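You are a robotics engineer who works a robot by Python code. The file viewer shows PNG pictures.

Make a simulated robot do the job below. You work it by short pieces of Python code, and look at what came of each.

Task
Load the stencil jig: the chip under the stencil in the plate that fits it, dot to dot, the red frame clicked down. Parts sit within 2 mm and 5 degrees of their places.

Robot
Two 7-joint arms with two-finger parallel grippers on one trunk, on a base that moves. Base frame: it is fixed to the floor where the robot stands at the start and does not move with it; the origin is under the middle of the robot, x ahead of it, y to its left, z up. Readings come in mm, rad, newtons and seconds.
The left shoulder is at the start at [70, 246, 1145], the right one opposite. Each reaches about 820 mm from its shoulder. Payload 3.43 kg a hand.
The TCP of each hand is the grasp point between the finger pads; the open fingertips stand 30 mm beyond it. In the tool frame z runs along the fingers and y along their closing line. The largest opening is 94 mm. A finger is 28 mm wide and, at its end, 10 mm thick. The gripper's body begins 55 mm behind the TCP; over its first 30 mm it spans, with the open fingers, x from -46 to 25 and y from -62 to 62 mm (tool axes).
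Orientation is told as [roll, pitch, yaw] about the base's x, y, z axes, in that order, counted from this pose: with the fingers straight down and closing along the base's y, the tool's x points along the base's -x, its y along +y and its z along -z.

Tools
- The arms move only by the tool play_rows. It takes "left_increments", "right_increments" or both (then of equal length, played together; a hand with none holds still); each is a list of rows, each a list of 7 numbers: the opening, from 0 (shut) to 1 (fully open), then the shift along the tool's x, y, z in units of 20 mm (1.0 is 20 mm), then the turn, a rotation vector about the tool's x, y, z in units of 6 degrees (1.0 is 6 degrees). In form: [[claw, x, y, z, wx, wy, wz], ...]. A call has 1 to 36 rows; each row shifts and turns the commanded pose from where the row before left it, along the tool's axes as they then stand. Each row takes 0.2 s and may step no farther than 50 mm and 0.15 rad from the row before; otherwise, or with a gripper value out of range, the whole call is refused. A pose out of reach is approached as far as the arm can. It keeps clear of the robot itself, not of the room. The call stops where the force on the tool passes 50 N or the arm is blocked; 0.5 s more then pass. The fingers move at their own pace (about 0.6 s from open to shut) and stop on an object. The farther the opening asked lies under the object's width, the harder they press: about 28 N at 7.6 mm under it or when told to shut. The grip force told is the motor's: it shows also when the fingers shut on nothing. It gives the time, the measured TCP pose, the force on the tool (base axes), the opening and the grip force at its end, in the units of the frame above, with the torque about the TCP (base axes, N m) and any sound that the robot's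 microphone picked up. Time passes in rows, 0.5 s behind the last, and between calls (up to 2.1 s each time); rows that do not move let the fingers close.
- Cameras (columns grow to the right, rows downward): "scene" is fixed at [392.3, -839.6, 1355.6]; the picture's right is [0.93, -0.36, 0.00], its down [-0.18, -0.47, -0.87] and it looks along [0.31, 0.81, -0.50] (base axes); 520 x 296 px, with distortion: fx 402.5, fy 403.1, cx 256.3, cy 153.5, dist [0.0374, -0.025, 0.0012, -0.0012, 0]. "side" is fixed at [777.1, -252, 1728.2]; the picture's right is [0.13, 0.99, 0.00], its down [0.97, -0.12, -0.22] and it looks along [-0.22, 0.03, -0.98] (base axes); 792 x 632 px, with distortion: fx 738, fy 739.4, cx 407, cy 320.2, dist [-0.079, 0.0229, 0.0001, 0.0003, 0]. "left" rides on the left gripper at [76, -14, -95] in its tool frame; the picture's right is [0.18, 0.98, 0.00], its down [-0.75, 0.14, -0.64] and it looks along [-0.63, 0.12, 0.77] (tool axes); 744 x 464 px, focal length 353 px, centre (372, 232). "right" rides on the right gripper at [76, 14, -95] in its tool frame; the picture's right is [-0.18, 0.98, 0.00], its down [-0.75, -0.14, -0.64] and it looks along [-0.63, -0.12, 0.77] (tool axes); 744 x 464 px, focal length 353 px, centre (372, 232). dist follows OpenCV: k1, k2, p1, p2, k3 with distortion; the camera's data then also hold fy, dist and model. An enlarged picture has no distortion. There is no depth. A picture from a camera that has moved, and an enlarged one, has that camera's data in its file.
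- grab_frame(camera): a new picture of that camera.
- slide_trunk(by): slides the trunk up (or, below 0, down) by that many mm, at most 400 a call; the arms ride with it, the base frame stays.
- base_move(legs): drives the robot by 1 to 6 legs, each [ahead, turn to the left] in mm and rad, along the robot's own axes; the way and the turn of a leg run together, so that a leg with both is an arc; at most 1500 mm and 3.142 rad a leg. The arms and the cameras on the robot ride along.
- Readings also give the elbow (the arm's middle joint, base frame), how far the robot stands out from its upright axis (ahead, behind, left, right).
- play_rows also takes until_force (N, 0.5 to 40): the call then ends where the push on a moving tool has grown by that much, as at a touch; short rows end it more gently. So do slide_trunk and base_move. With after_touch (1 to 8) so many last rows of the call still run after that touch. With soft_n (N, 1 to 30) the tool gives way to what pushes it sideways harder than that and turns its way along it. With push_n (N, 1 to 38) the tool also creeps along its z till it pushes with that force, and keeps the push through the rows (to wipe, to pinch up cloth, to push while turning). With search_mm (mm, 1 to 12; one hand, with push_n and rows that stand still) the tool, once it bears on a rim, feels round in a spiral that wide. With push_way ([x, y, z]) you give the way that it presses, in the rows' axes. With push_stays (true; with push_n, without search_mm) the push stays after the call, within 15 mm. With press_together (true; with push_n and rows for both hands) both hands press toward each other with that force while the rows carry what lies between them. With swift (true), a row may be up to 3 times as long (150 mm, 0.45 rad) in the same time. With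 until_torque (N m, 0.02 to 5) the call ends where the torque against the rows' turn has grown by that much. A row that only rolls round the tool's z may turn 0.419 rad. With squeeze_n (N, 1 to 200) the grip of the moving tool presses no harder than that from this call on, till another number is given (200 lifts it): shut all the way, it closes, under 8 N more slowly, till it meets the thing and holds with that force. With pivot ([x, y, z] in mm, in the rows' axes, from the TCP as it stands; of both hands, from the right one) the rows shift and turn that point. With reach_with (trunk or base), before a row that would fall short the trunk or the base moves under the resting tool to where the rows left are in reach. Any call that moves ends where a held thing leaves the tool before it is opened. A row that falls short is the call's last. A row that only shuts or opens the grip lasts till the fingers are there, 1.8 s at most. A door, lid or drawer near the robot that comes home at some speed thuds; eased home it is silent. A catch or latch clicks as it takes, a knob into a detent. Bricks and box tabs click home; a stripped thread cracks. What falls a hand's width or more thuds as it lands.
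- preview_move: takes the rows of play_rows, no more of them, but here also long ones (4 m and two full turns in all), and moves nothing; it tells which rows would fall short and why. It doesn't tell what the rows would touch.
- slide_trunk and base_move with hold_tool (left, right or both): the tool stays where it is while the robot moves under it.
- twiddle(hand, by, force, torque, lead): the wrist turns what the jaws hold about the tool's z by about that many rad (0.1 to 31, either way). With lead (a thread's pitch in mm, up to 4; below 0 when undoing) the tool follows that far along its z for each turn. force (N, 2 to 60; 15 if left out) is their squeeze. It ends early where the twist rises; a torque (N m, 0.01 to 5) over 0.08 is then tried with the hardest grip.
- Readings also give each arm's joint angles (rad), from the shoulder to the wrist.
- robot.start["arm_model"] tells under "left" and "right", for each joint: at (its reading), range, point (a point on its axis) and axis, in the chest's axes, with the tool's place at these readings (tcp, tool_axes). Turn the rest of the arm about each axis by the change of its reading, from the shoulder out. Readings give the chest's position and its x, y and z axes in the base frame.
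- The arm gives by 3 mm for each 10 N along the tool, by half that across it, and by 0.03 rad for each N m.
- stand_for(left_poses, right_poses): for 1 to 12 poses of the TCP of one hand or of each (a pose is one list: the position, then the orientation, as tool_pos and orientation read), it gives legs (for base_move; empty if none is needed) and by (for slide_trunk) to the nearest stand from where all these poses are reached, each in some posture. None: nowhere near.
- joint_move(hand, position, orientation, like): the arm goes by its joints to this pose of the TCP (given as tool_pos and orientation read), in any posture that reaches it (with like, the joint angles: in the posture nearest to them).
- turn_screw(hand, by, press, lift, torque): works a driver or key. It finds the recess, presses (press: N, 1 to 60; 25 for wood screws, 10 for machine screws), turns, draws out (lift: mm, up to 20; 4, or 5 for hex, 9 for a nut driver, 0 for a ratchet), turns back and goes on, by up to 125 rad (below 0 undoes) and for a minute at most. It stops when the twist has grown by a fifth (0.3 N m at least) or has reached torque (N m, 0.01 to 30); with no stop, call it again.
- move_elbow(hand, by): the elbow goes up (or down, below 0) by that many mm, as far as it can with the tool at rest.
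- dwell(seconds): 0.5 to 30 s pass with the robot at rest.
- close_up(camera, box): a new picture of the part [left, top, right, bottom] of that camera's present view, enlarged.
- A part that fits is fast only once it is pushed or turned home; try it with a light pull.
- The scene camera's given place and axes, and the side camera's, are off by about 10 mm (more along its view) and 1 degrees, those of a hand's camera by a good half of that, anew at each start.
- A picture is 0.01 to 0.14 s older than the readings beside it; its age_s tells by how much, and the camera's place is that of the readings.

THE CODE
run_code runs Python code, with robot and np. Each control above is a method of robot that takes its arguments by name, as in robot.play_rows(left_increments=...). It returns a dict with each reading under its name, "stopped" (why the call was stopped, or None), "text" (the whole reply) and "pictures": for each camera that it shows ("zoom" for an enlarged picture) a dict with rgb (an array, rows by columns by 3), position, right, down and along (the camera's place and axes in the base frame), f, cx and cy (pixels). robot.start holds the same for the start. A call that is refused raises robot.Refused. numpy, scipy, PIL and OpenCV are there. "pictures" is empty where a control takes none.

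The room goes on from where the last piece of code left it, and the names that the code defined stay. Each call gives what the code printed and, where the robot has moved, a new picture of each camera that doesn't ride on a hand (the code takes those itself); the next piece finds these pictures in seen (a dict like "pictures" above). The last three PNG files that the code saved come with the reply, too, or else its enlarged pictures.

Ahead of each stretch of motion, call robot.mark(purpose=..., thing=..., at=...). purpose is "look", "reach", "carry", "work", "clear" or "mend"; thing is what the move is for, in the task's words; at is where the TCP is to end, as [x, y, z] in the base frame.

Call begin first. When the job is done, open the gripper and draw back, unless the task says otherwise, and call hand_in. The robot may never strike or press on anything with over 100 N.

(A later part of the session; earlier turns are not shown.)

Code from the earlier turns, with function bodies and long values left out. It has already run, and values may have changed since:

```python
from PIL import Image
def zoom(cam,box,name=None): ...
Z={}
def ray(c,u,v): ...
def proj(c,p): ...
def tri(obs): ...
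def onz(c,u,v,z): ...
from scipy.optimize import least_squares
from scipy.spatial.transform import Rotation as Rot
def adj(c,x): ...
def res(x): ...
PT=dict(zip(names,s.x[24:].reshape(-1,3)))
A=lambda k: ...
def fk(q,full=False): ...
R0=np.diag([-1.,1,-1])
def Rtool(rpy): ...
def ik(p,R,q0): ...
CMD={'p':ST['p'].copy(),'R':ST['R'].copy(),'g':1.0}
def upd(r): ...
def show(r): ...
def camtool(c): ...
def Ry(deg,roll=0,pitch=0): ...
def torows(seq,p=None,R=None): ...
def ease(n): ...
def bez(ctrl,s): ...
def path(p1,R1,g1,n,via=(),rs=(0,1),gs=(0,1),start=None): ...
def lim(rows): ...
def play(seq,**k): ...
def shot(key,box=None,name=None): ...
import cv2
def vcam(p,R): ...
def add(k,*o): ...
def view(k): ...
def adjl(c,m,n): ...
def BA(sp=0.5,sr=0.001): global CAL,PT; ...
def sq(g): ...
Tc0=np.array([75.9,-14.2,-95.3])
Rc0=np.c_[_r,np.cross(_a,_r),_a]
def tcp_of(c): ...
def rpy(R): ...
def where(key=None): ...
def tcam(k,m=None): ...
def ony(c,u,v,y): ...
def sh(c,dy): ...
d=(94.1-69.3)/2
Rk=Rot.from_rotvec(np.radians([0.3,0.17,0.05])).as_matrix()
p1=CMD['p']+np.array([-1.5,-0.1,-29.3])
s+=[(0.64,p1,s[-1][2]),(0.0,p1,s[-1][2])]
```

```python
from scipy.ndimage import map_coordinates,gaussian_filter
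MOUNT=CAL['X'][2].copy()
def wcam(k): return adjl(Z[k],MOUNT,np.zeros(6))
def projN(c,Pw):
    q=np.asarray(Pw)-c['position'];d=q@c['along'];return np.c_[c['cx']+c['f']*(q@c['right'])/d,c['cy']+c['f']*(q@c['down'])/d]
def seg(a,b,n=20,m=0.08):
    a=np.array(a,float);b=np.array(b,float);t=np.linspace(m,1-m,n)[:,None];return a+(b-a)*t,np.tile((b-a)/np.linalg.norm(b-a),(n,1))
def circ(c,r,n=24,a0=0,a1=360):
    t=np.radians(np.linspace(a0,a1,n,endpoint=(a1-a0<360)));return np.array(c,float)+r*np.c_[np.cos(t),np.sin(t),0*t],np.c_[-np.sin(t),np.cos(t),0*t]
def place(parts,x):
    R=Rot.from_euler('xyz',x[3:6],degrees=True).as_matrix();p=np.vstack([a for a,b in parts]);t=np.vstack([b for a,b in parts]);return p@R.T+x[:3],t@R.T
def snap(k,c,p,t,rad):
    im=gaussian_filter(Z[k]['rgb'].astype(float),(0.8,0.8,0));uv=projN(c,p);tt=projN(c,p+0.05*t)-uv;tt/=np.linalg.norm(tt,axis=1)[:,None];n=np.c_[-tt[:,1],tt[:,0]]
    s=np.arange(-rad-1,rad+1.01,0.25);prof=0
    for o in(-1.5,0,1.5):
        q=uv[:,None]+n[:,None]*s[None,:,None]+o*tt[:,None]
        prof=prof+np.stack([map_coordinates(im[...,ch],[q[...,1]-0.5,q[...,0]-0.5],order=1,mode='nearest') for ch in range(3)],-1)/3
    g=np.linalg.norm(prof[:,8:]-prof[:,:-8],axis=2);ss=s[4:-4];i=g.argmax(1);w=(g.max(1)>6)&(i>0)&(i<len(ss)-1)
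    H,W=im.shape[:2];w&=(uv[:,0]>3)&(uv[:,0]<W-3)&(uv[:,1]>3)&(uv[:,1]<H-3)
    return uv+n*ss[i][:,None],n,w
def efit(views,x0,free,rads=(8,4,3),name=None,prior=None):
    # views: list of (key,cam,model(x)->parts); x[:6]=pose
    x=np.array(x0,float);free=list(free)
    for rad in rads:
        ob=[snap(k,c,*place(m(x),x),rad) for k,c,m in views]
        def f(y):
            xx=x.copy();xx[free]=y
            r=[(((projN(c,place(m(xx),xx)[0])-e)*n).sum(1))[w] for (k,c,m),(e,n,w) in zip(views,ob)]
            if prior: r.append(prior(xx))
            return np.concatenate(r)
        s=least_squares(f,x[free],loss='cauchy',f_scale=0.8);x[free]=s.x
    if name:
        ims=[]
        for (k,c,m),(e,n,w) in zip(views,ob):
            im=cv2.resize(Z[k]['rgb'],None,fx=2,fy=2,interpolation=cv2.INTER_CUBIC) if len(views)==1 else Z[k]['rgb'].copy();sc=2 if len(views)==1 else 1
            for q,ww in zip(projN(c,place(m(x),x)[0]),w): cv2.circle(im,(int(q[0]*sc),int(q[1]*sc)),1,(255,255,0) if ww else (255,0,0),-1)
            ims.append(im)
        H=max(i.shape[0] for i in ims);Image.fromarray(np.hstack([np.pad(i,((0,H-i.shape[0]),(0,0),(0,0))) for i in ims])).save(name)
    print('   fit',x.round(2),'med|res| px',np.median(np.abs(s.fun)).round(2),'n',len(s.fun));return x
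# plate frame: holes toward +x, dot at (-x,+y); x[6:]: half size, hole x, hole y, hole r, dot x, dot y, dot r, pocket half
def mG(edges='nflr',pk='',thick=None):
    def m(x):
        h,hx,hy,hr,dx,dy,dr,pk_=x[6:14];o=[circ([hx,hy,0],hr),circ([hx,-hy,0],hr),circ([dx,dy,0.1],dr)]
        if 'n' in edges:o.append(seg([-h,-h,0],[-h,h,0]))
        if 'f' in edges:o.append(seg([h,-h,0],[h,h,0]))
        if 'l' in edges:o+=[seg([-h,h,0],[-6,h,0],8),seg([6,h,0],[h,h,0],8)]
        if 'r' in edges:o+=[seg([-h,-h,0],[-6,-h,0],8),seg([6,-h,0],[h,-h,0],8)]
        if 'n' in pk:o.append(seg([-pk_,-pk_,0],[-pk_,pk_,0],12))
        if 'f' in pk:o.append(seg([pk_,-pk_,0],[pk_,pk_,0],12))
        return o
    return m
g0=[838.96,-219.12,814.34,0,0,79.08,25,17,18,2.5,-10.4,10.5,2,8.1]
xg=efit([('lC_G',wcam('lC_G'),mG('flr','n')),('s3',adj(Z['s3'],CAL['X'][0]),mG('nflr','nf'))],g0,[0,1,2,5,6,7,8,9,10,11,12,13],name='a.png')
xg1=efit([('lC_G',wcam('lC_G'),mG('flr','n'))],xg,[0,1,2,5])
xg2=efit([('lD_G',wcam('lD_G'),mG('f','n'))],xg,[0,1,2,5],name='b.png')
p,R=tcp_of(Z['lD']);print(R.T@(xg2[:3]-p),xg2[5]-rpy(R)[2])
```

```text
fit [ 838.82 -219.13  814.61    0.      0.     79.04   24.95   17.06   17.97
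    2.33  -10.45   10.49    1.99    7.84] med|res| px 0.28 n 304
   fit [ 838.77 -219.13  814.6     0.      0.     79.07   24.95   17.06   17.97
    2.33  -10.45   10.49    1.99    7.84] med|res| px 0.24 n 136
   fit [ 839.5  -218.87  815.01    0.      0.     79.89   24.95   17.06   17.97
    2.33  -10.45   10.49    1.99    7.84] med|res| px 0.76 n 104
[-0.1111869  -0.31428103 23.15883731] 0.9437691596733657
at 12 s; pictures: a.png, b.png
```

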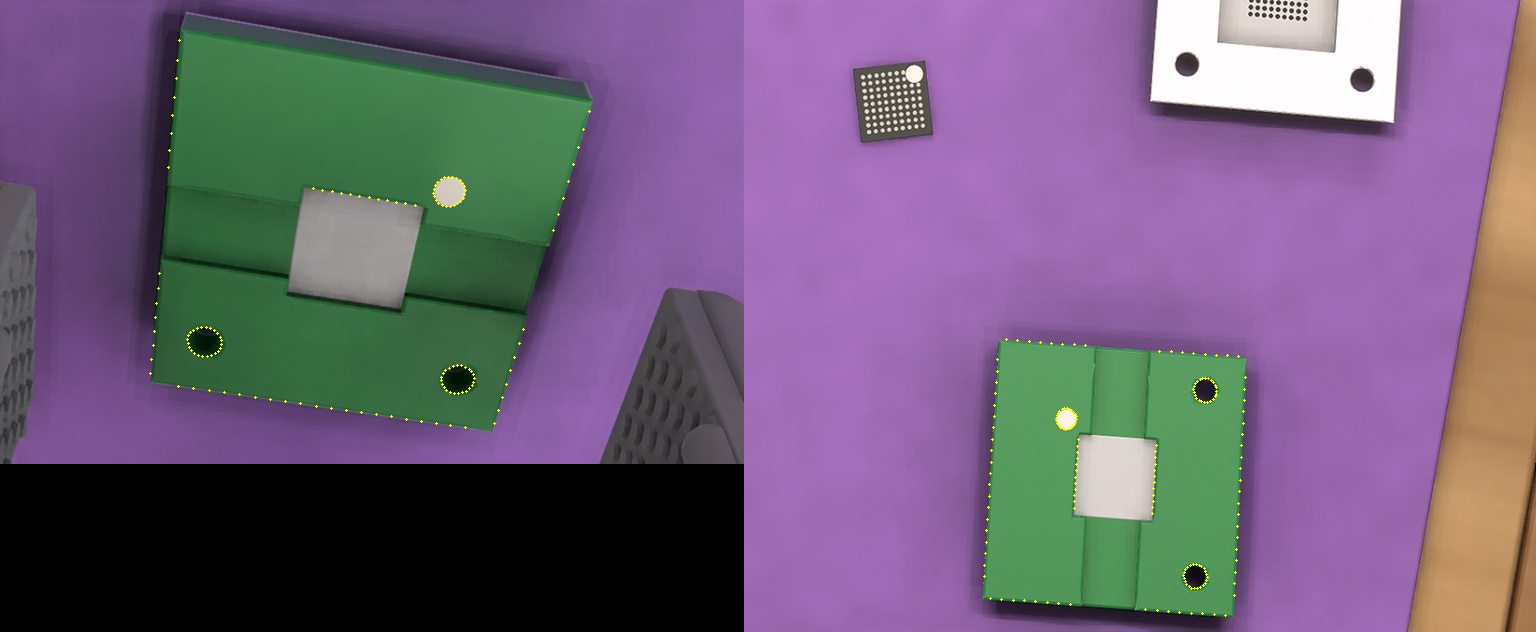

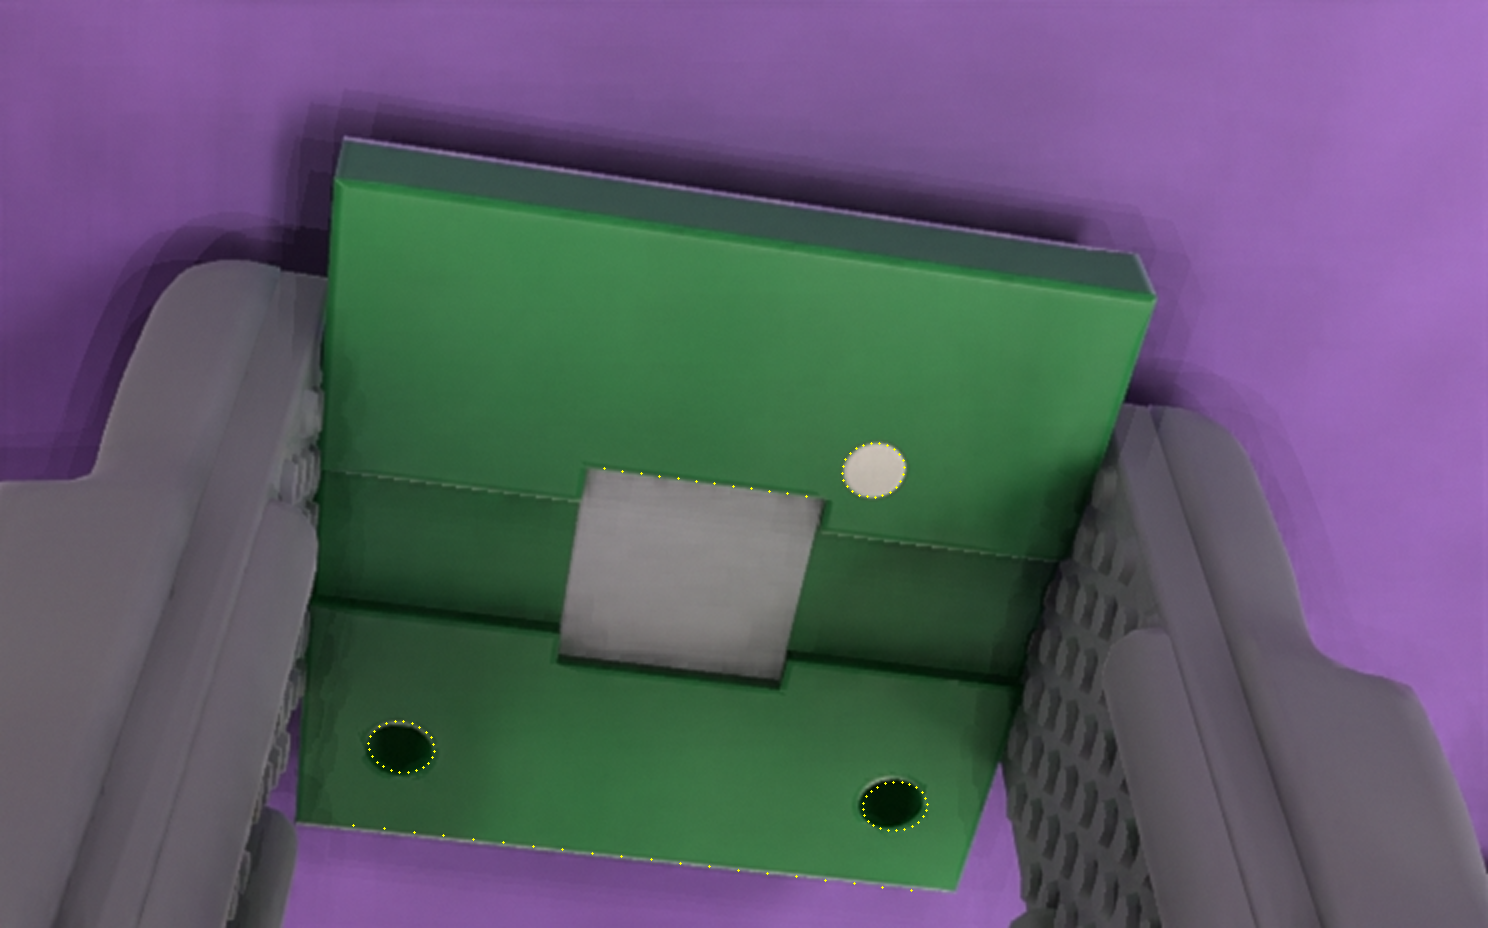

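```python
def mG2(x):
    h,hx,hy,hr,dx,dy,dr,pk_=x[6:14];th=x[14]
    return [circ([hx,hy,0],hr),circ([hx,-hy,0],hr),circ([dx,dy,0.1],dr),seg([h,-h,0],[h,h,0],24),seg([-pk_,-pk_,0],[-pk_,pk_,0],12),
      seg([-h,-h,-th],[-h,h,-th],24),seg([-h,h,0],[-12,h,0],10),seg([-h,-h,0],[-17,-h,0],8),seg([14,h,0],[h,h,0],8),seg([17,-h,0],[h,-h,0],6)]
xa=efit([('lC_G',wcam('lC_G'),mG2)],np.r_[xg1,6.7],[0,1,2,5,14])
xa6=efit([('lC_G',wcam('lC_G'),mG2)],xa,[0,1,2,3,4,5])
xb=efit([('lD_G',wcam('lD_G'),mG2)],np.r_[xg2,xa[14]],[0,1,2,3,4,5],rads=(10,6,3,3),name='a.png')
def inhand(x,k):
    p,R=tcp_of(Z[k]);Rp=Rot.from_euler('xyz',x[3:6],degrees=True).as_matrix();return R.T@(x[:3]-p),R.T@Rp
t,Rr=inhand(xb,'lD');print(t.round(2),Rot.from_matrix(R0@Rr).as_euler('xyz',degrees=True).round(2))
```

```text
fit [ 838.77 -219.11  814.57    0.      0.     79.08   24.95   17.06   17.97
    2.33  -10.45   10.49    1.99    7.84    6.  ] med|res| px 0.24 n 164
   fit [ 8.3877e+02 -2.1913e+02  8.1461e+02 -2.0000e-02  9.0000e-02  7.9080e+01
  2.4950e+01  1.7060e+01  1.7970e+01  2.3300e+00 -1.0450e+01  1.0490e+01
  1.9900e+00  7.8400e+00  6.0000e+00] med|res| px 0.03 n 164
   fit [ 8.3947e+02 -2.1863e+02  8.1471e+02 -2.0200e+00  4.0000e-02  7.9090e+01
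  2.4950e+01  1.7060e+01  1.7970e+01  2.3300e+00 -1.0450e+01  1.0490e+01
  1.9900e+00  7.8400e+00  6.0000e+00] med|res| px 0.24 n 163
[-0.34 -0.24 23.47] [-2.17  0.44  0.14]
at 12 s; pictures: a.png
```

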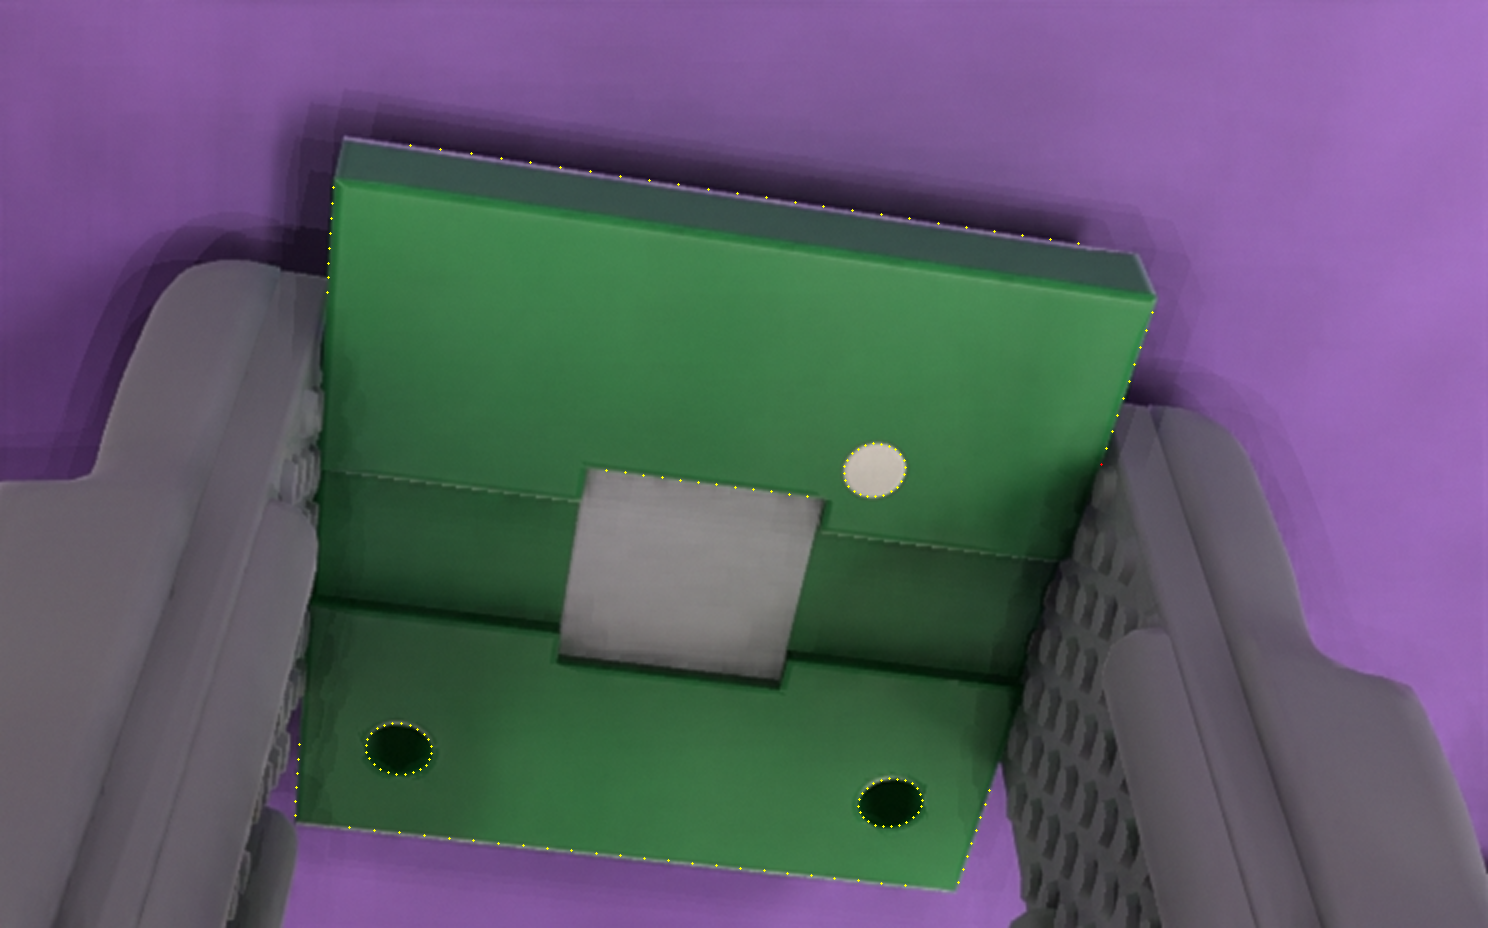

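```python
np.set_printoptions(suppress=True,linewidth=160)
robot.mark(purpose='carry',thing='green plate',at=[666,-239.5,874])
p0=CMD['p'].copy();p1=np.array([666.5,-239.6,874.])
s=path(p1,Ry(-18.9,roll=1.5),0.0,21,via=[p0+[0,0,50],p0+[-20,-3,60],p1+[30,3,25]],rs=(0.08,0.97));print(lim(torows(s)))
r=play(s);where('lE');Image.fromarray(Z['lE']['rgb']).save('a.png');shot('lE_G',[235,25,565,231],'b.png');Z['cE']=zoom('scene',[244,180,330,229],'c.png')
```

```text
(np.float64(17.01123198573837), np.float64(0.12542432847071536))
t 16.7 stop None pos [667.4, -239.0, 874.7] rpy deg [  1.43  -0.17 -18.79] F [0.2, 0.3, -0.1] T [0.01, 0.01, 0.0] w 49.5 gf 27.9
   q [2.454, 0.138, 0.0, 1.981, -0.131, -0.574, 0.841] el [560.8, -99.0, 1347.1] chest [163.5, -75.1, 1145.2]
   | left joints allow a turn about the tool's z of: [4.712, -2.618]
   meas-cmd [0.9 0.6 0.7] [-0.12 -0.14  0.11]
   cam-TCP [ 667.05 -238.19  874.51] [  1.56   0.01 -18.75]  minus cmd [0.55 1.41 0.51] [ 0.06 -0.01  0.15]
at 17 s; pictures: scene, side, a.png, b.png, c.png
```

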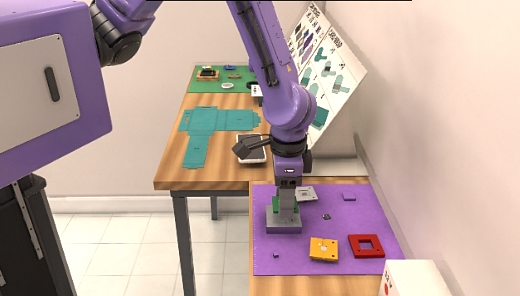

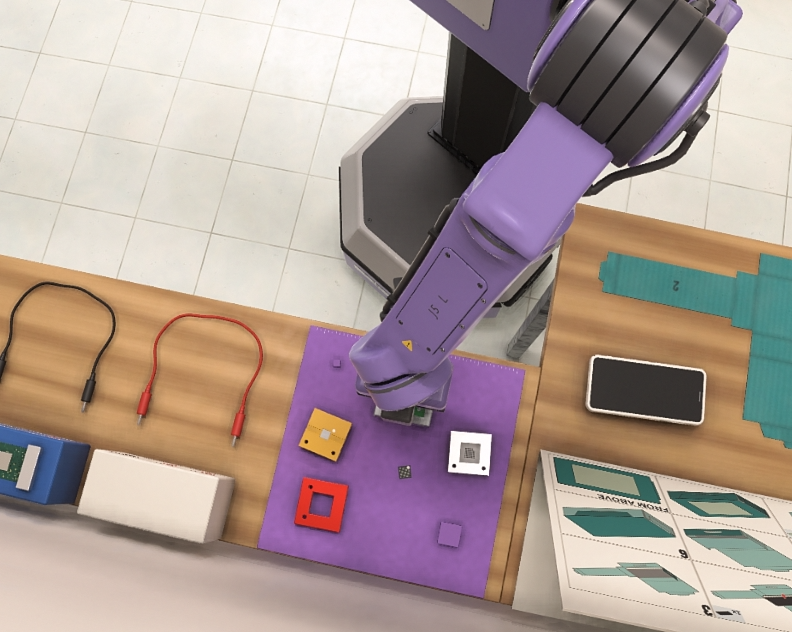

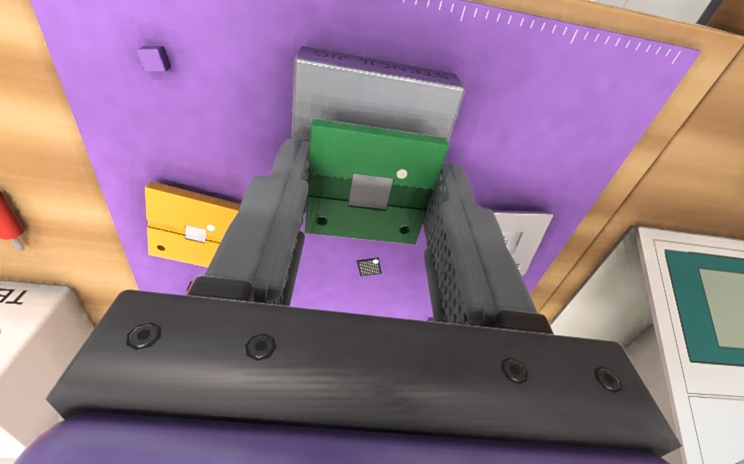

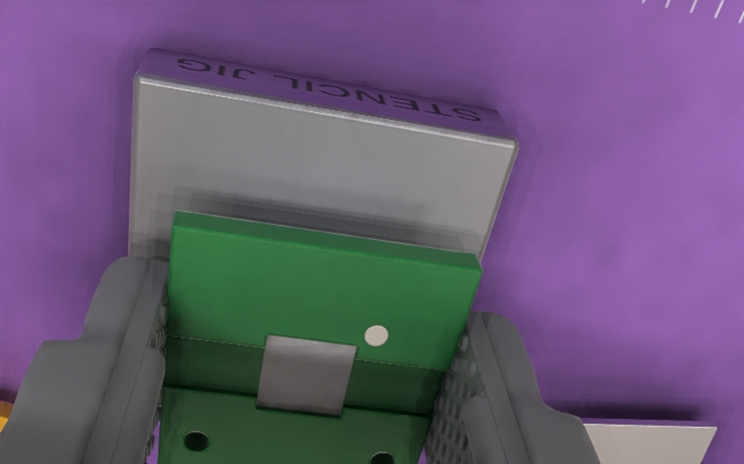

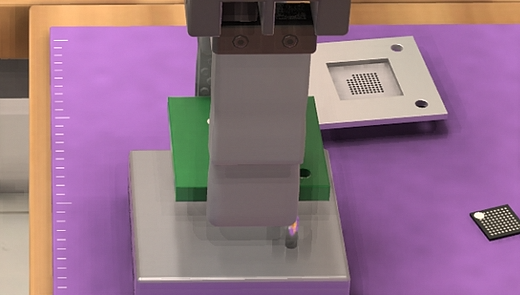

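```python
shot('lE_P',[260,110,490,253]);shot('lE_B',[265,35,485,172])
# base frame: x toward pins; x[6]=half size at bevel foot, x[7]=bevel, x[8..11]=pin places, x[12]=pin radius, x[13]=top-face half size
def pinsil(c,x,px,py,r,z0=2,z1=9,n=8):
    R=Rot.from_euler('xyz',x[3:6],degrees=True).as_matrix();o=R.T@(c['position']-x[:3]);d=np.array([px,py])-o[:2];d/=np.linalg.norm(d);e=np.array([-d[1],d[0]])*r
    return [seg([px+s*e[0],py+s*e[1],z0],[px+s*e[0],py+s*e[1],z1],n) for s in(1,-1)]
def mB(c,edges='nflr',pins=(0,1),top=False,xr=None):
    def m(x):
        h,z=(x[13],0) if top else (x[6],-x[7]);o=[];xe=h if xr is None else xr
        if 'n' in edges:o.append(seg([-h,-h,z],[-h,h,z],24))
        if 'f' in edges:o.append(seg([h,-h,z],[h,h,z],24))
        if 'l' in edges:o.append(seg([-h,h,z],[xe,h,z],24))
        if 'r' in edges:o.append(seg([-h,-h,z],[xe,-h,z],24))
        for i in pins:o+=pinsil(c,x,x[8+2*i],x[9+2*i],x[12])
        return o
    return m
cB=wcam('lB_B');cS=adj(Z['s1'],CAL['X'][0]);cC=adj(Z['c1'],CAL['X'][1])
b0=[665.93,-239.62,820.6,0,0,-18.8,34.8,0.8,17,-18,17,18,2,34]
xB=efit([('lB_B',cB,mB(cB,pins=()))],b0,[0,1,5,6],rads=(5,3,2),name='a.png')
xS=efit([('s1',cS,mB(cS,pins=(),top=True))],b0,[0,1,5,13],rads=(5,3,2))
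xB2=efit([('lB_B',cB,mB(cB,edges=''))],xB,[9,11,12],rads=(4,3,2))
xS2=efit([('s1',cS,mB(cS,edges=''))],xS,[9,11,12],rads=(4,3,2))
xC=efit([('c1',cC,mB(cC,pins=()))],xB,[0,1,5,6],rads=(5,3,2))
xC2=efit([('c1',cC,mB(cC,edges=''))],xC,[8,10,12],rads=(4,3,2))
cE=wcam('lE_B')
xE=efit([('lE_B',cE,mB(cE,edges='nlr',pins=(),xr=2))],xB,[0,1,5,6],rads=(10,5,3,2),name='b.png')
p,R=tcp_of(Z['lE']);x0=xb.copy();x0[:3]=p+R@t;x0[3:6]=Rot.from_matrix(R@Rr).as_euler('xyz',degrees=True)
xP=efit([('lE_P',wcam('lE_P'),mG2)],x0,[0,1,2,3,4,5],rads=(10,6,3,3),name='c.png')
t2,Rr2=inhand(xP,'lE');print(t2.round(2),Rot.from_matrix(R0@Rr2).as_euler('xyz',degrees=True).round(2))
```

```text
fit [ 665.52 -239.98  820.6     0.      0.    -18.8    34.01    0.8    17.    -18.     17.     18.      2.     34.  ] med|res| px 0.14 n 69
   fit [ 665.91 -239.8   820.6     0.      0.    -18.84   34.8     0.8    17.    -18.     17.     18.      2.     33.79] med|res| px 0.21 n 96
   fit [ 665.52 -239.98  820.6     0.      0.    -18.8    34.01    0.8    17.    -23.21   17.     19.5     1.54   34.  ] med|res| px 0.0 n 6
   fit [ 665.91 -239.8   820.6     0.      0.    -18.84   34.8     0.8    17.    -18.07   17.     17.97    1.99   33.79] med|res| px 0.0 n 32
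   fit [ 666.29 -238.74  820.6     0.      0.    -19.     35.05    0.8    17.    -18.     17.     18.      2.     34.  ] med|res| px 0.67 n 88
   fit [ 666.29 -238.74  820.6     0.      0.    -19.     35.05    0.8    17.    -18.     17.06   18.      1.67   34.  ] med|res| px 0.21 n 27
   fit [ 664.97 -239.36  820.6     0.      0.    -18.82   33.52    0.8    17.    -18.     17.     18.      2.     34.  ] med|res| px 0.22 n 49
   fit [ 667.6  -237.93  850.91   -0.65    0.29  -18.57   24.95   17.06   17.97    2.33  -10.45   10.49    1.99    7.84    6.  ] med|res| px 0.26 n 163
[-0.44 -0.22 23.6 ] [-2.21  0.29  0.17]
at 17 s; pictures: a.png, b.png, c.png
```

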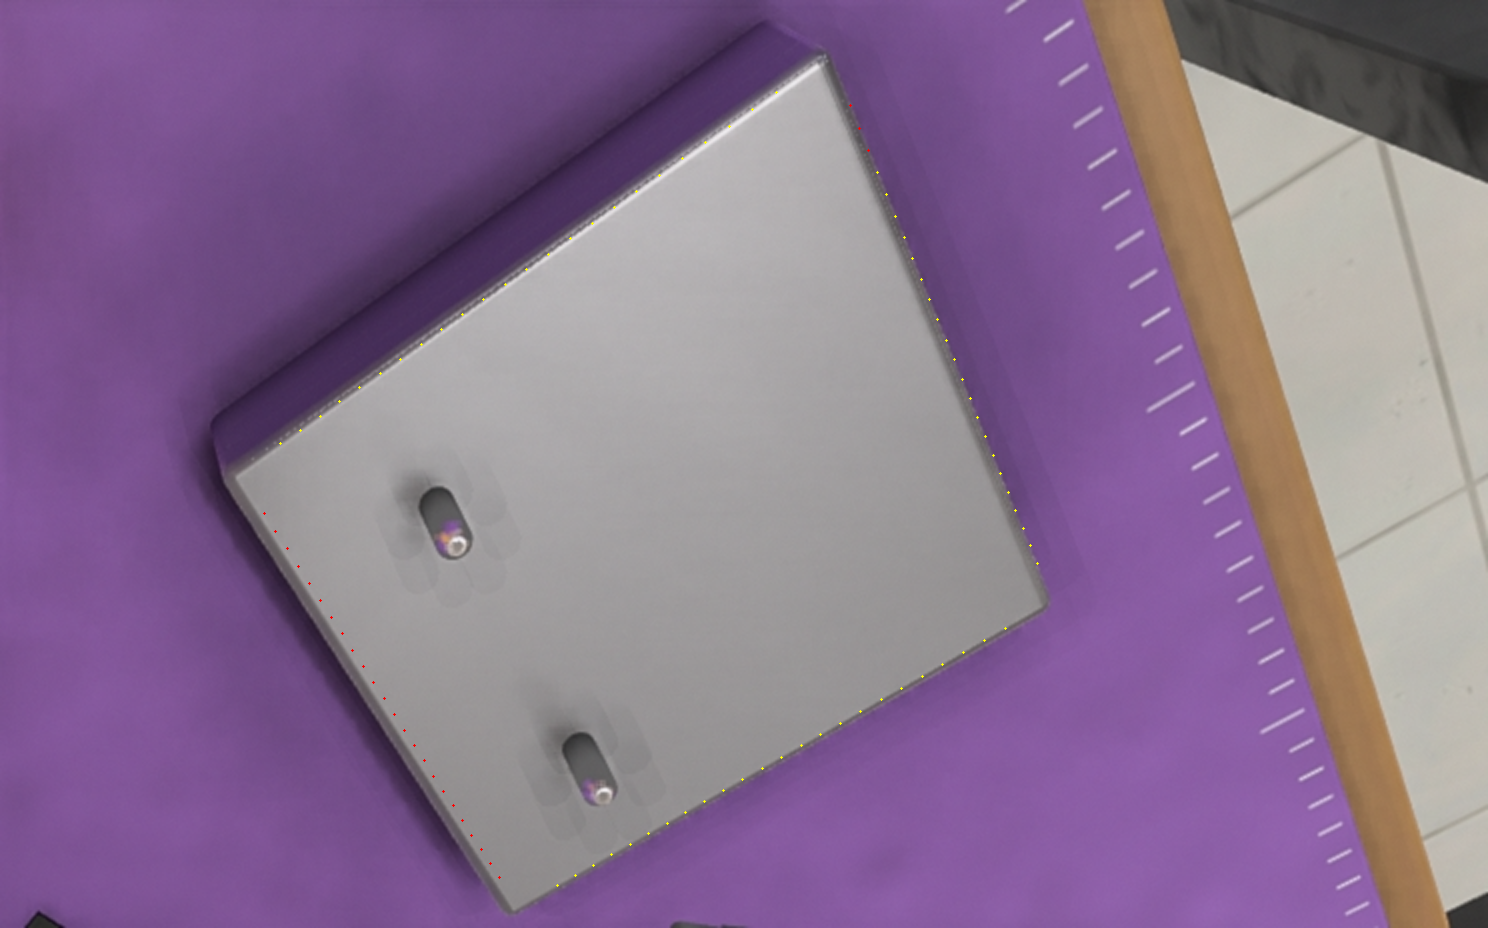

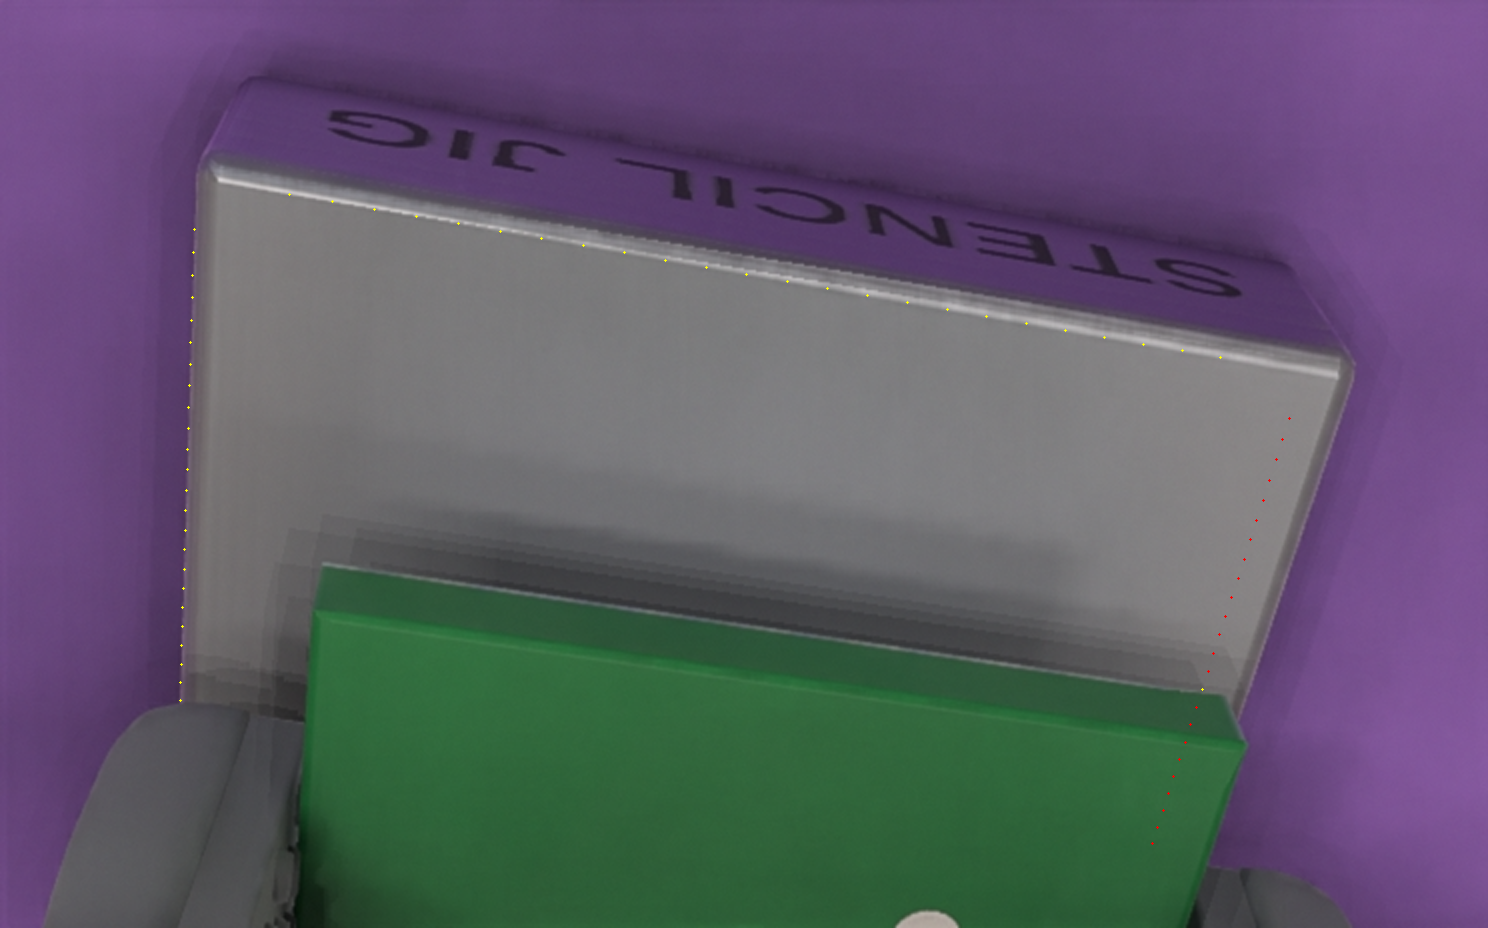

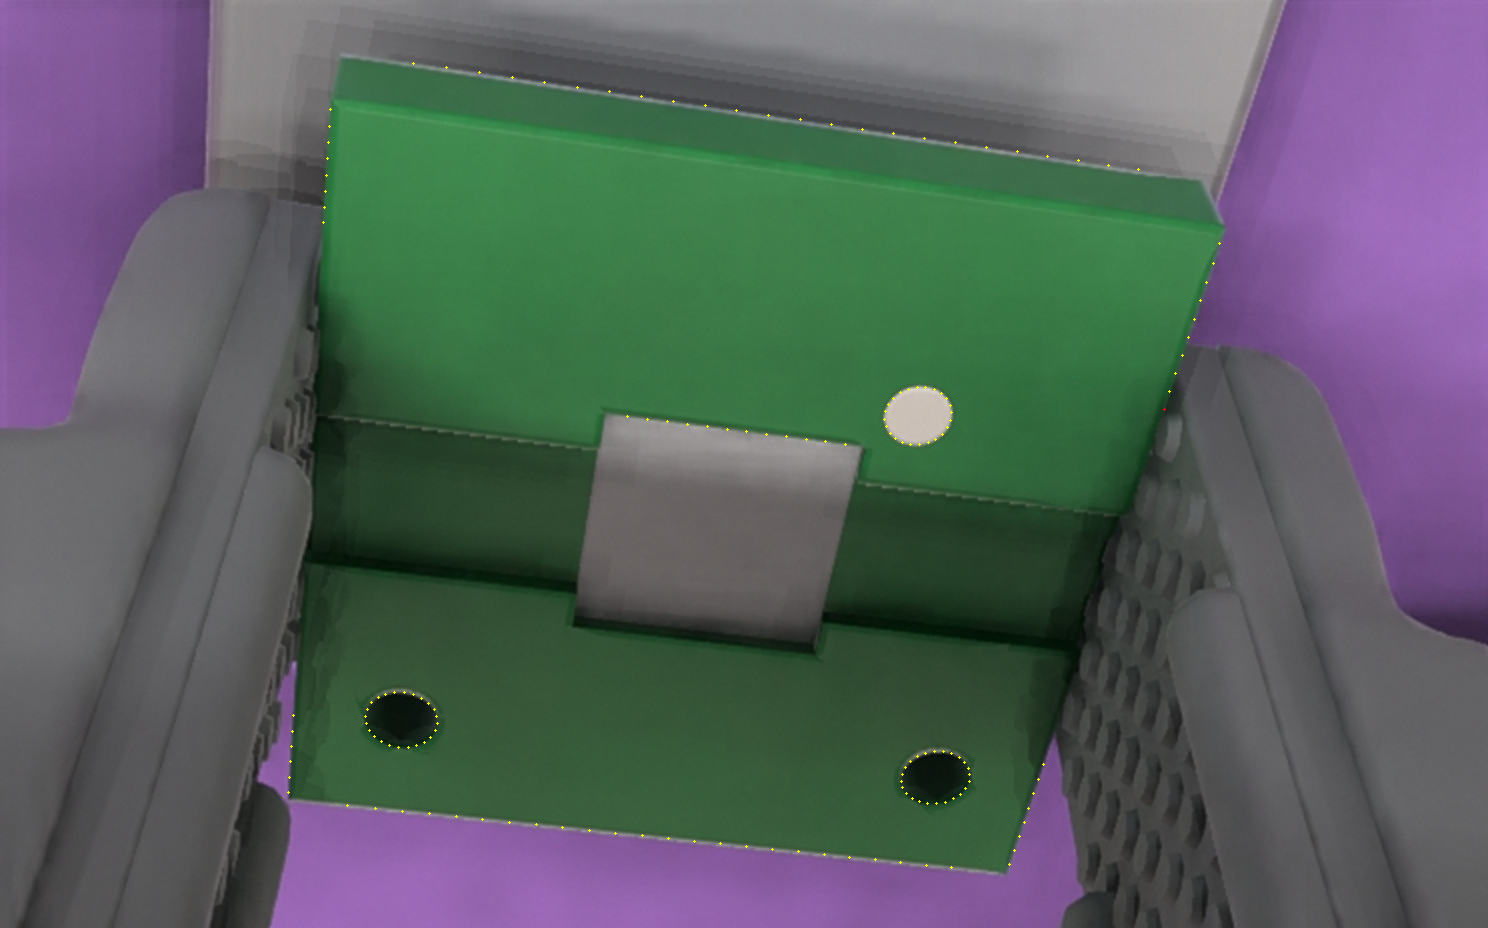

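```python
def purple(k):
    z=dict(Z[k]);im=z['rgb'].astype(float);v=((im[...,0]+im[...,2])/2-im[...,1])/(im.sum(2)/3+20)*250+60
    z['rgb']=np.clip(np.dstack([v,v,v]),0,255).astype(np.uint8);Z[k+'p']=z;return k+'p'
def mB2(c,edges='nlr',xr=2,pins=()):
    def m(x):
        H,r=x[6],x[7];R=Rot.from_euler('xyz',x[3:6],degrees=True).as_matrix();o=R.T@(c['position']-x[:3]);out=[]
        for e,n in (('n',(-1,0)),('f',(1,0)),('l',(0,1)),('r',(0,-1))):
            if e not in edges: continue
            el=np.arctan2(o[2]+r,o[:2]@np.array(n)-(H-r))   # camera elevation seen from outside
            a=el-np.pi/2 if el>np.pi/2 else el*0.35
            h=H-r+r*np.cos(a);z=-r+r*np.sin(a);xe=33 if xr is None else xr
            out.append(seg([n[0]*h,-33,z],[n[0]*h,33,z],24) if n[0] else seg([-33,n[1]*h,z],[xe,n[1]*h,z],24))
        for i in pins:out+=pinsil(c,x,x[8+2*i],x[9+2*i],x[12])
        return out
    return m
b1=[666.3,-238.7,820.6,0,0,-18.8,35,1.2,17,-18,17,18,2,33.8]
xB=efit([(purple('lB_B'),cB,mB2(cB,'nflr',None))],b1,[0,1,2,5],rads=(10,5,3),name='a.png')
xB2=efit([('lB_B',cB,mB(cB,edges=''))],xB,[0,1,12],rads=(4,3,2))
xE=efit([(purple('lE_B'),cE,mB2(cE))],b1,[0,1,5],rads=(16,8,3),name='b.png')
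xE2=efit([('lE_Bp',cE,mB2(cE))],xE,[0,1,2,5],rads=(8,3))
```

```text
fit [ 666.32 -240.85  821.08    0.      0.    -18.97   35.      1.2    17.    -18.     17.     18.      2.     33.8 ] med|res| px 0.01 n 96
   fit [ 666.22 -240.83  821.08    0.      0.    -18.97   35.      1.2    17.    -18.     17.     18.      1.98   33.8 ] med|res| px 0.02 n 32
   fit [ 665.16 -237.87  820.6     0.      0.    -18.83   35.      1.2    17.    -18.     17.     18.      2.     33.8 ] med|res| px 0.24 n 64
   fit [ 665.01 -237.75  821.29    0.      0.    -18.81   35.      1.2    17.    -18.     17.     18.      2.     33.8 ] med|res| px 0.06 n 65
at 17 s; pictures: a.png, b.png
```

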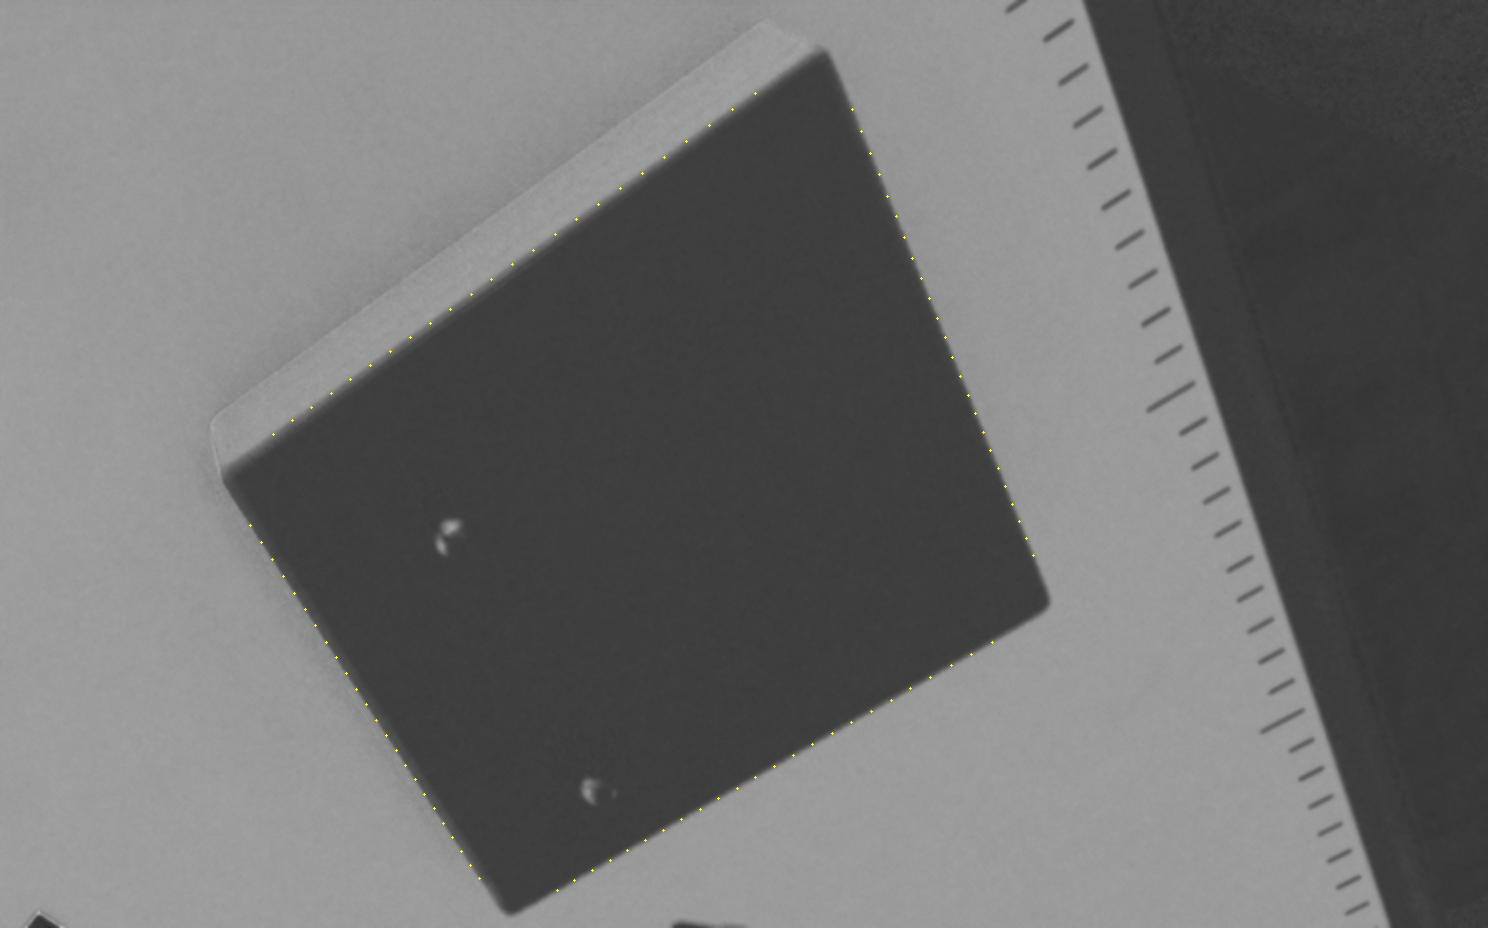

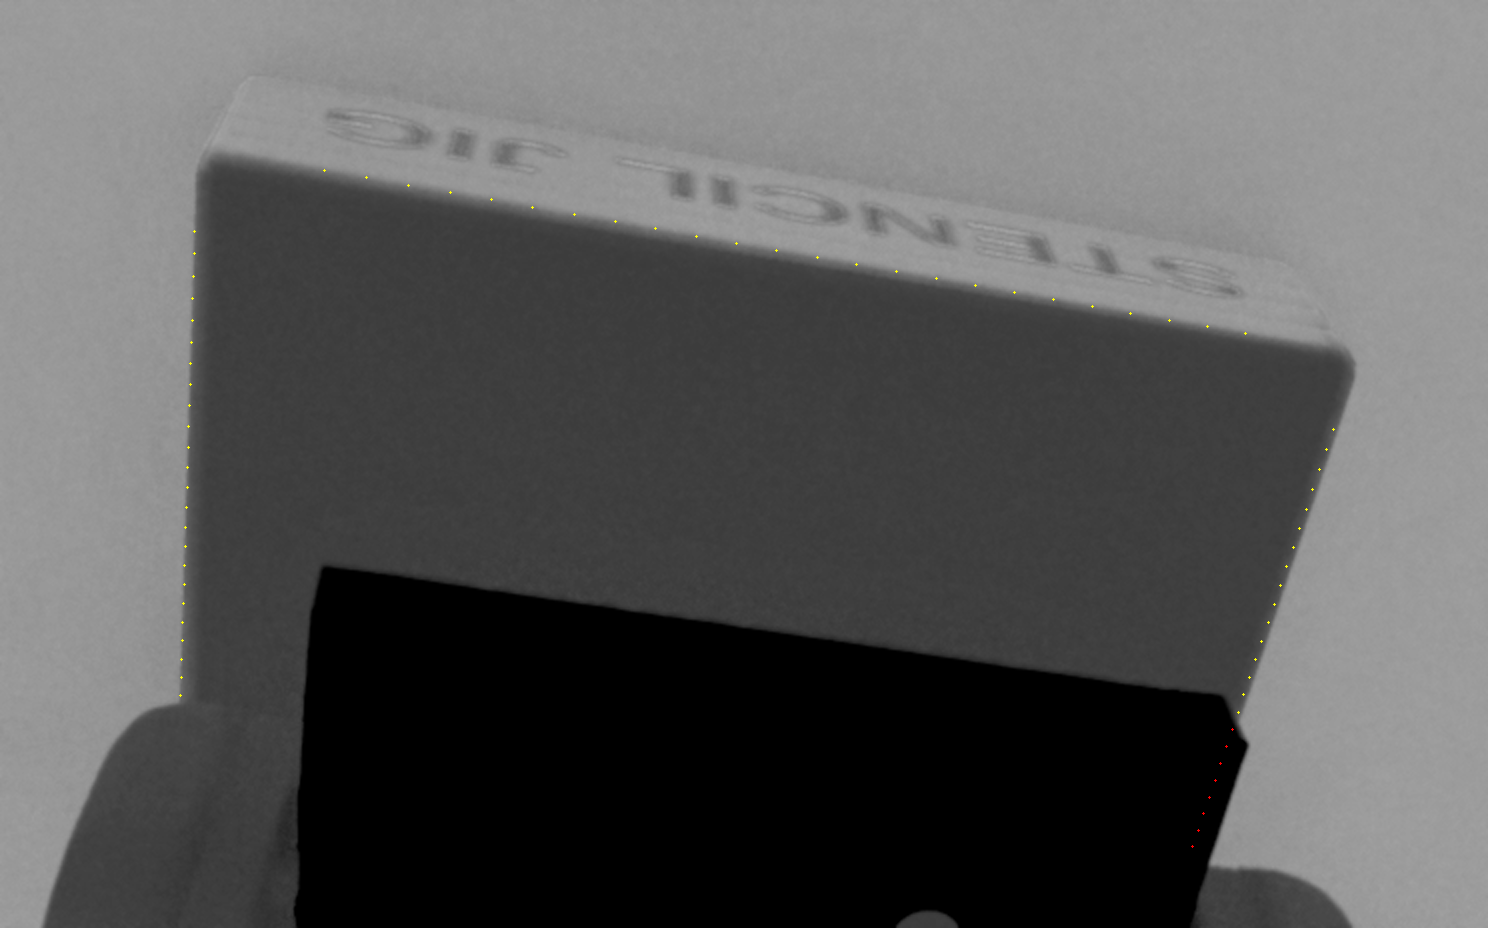

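```python
shot('lE_Y',[130,175,270,280],'a.png');shot('lE_C',[340,200,570,300],'b.png')
Z['cE2']=zoom('scene',[258,192,344,241])
Image.fromarray(np.vstack([Z['c1']['rgb'],Z['cE2']['rgb']])).resize((1040,1180),Image.LANCZOS).save('c.png')
for k,ks in (('lE_Y',['Y x-y-','Y x+y-','Ydot','Yh-']),('lE_C',['chipdot','C x-y-','C x+y-','S x-y+','S x+y+'])):
    for n in ks: print(n,proj(wcam(k),PT[n]).round(1))
```

```text
Y x-y- [117.2  61.1]
Y x+y- [133.7 355.3]
Ydot [406.  241.3]
Yh- [188.2 328. ]
chipdot [105.8 273.2]
C x-y- [ 44.1 272. ]
C x+y- [ 56.8 320.4]
S x-y+ [676.1 123.9]
S x+y+ [584.4 315.5]
at 17 s; pictures: a.png, b.png, c.png
```

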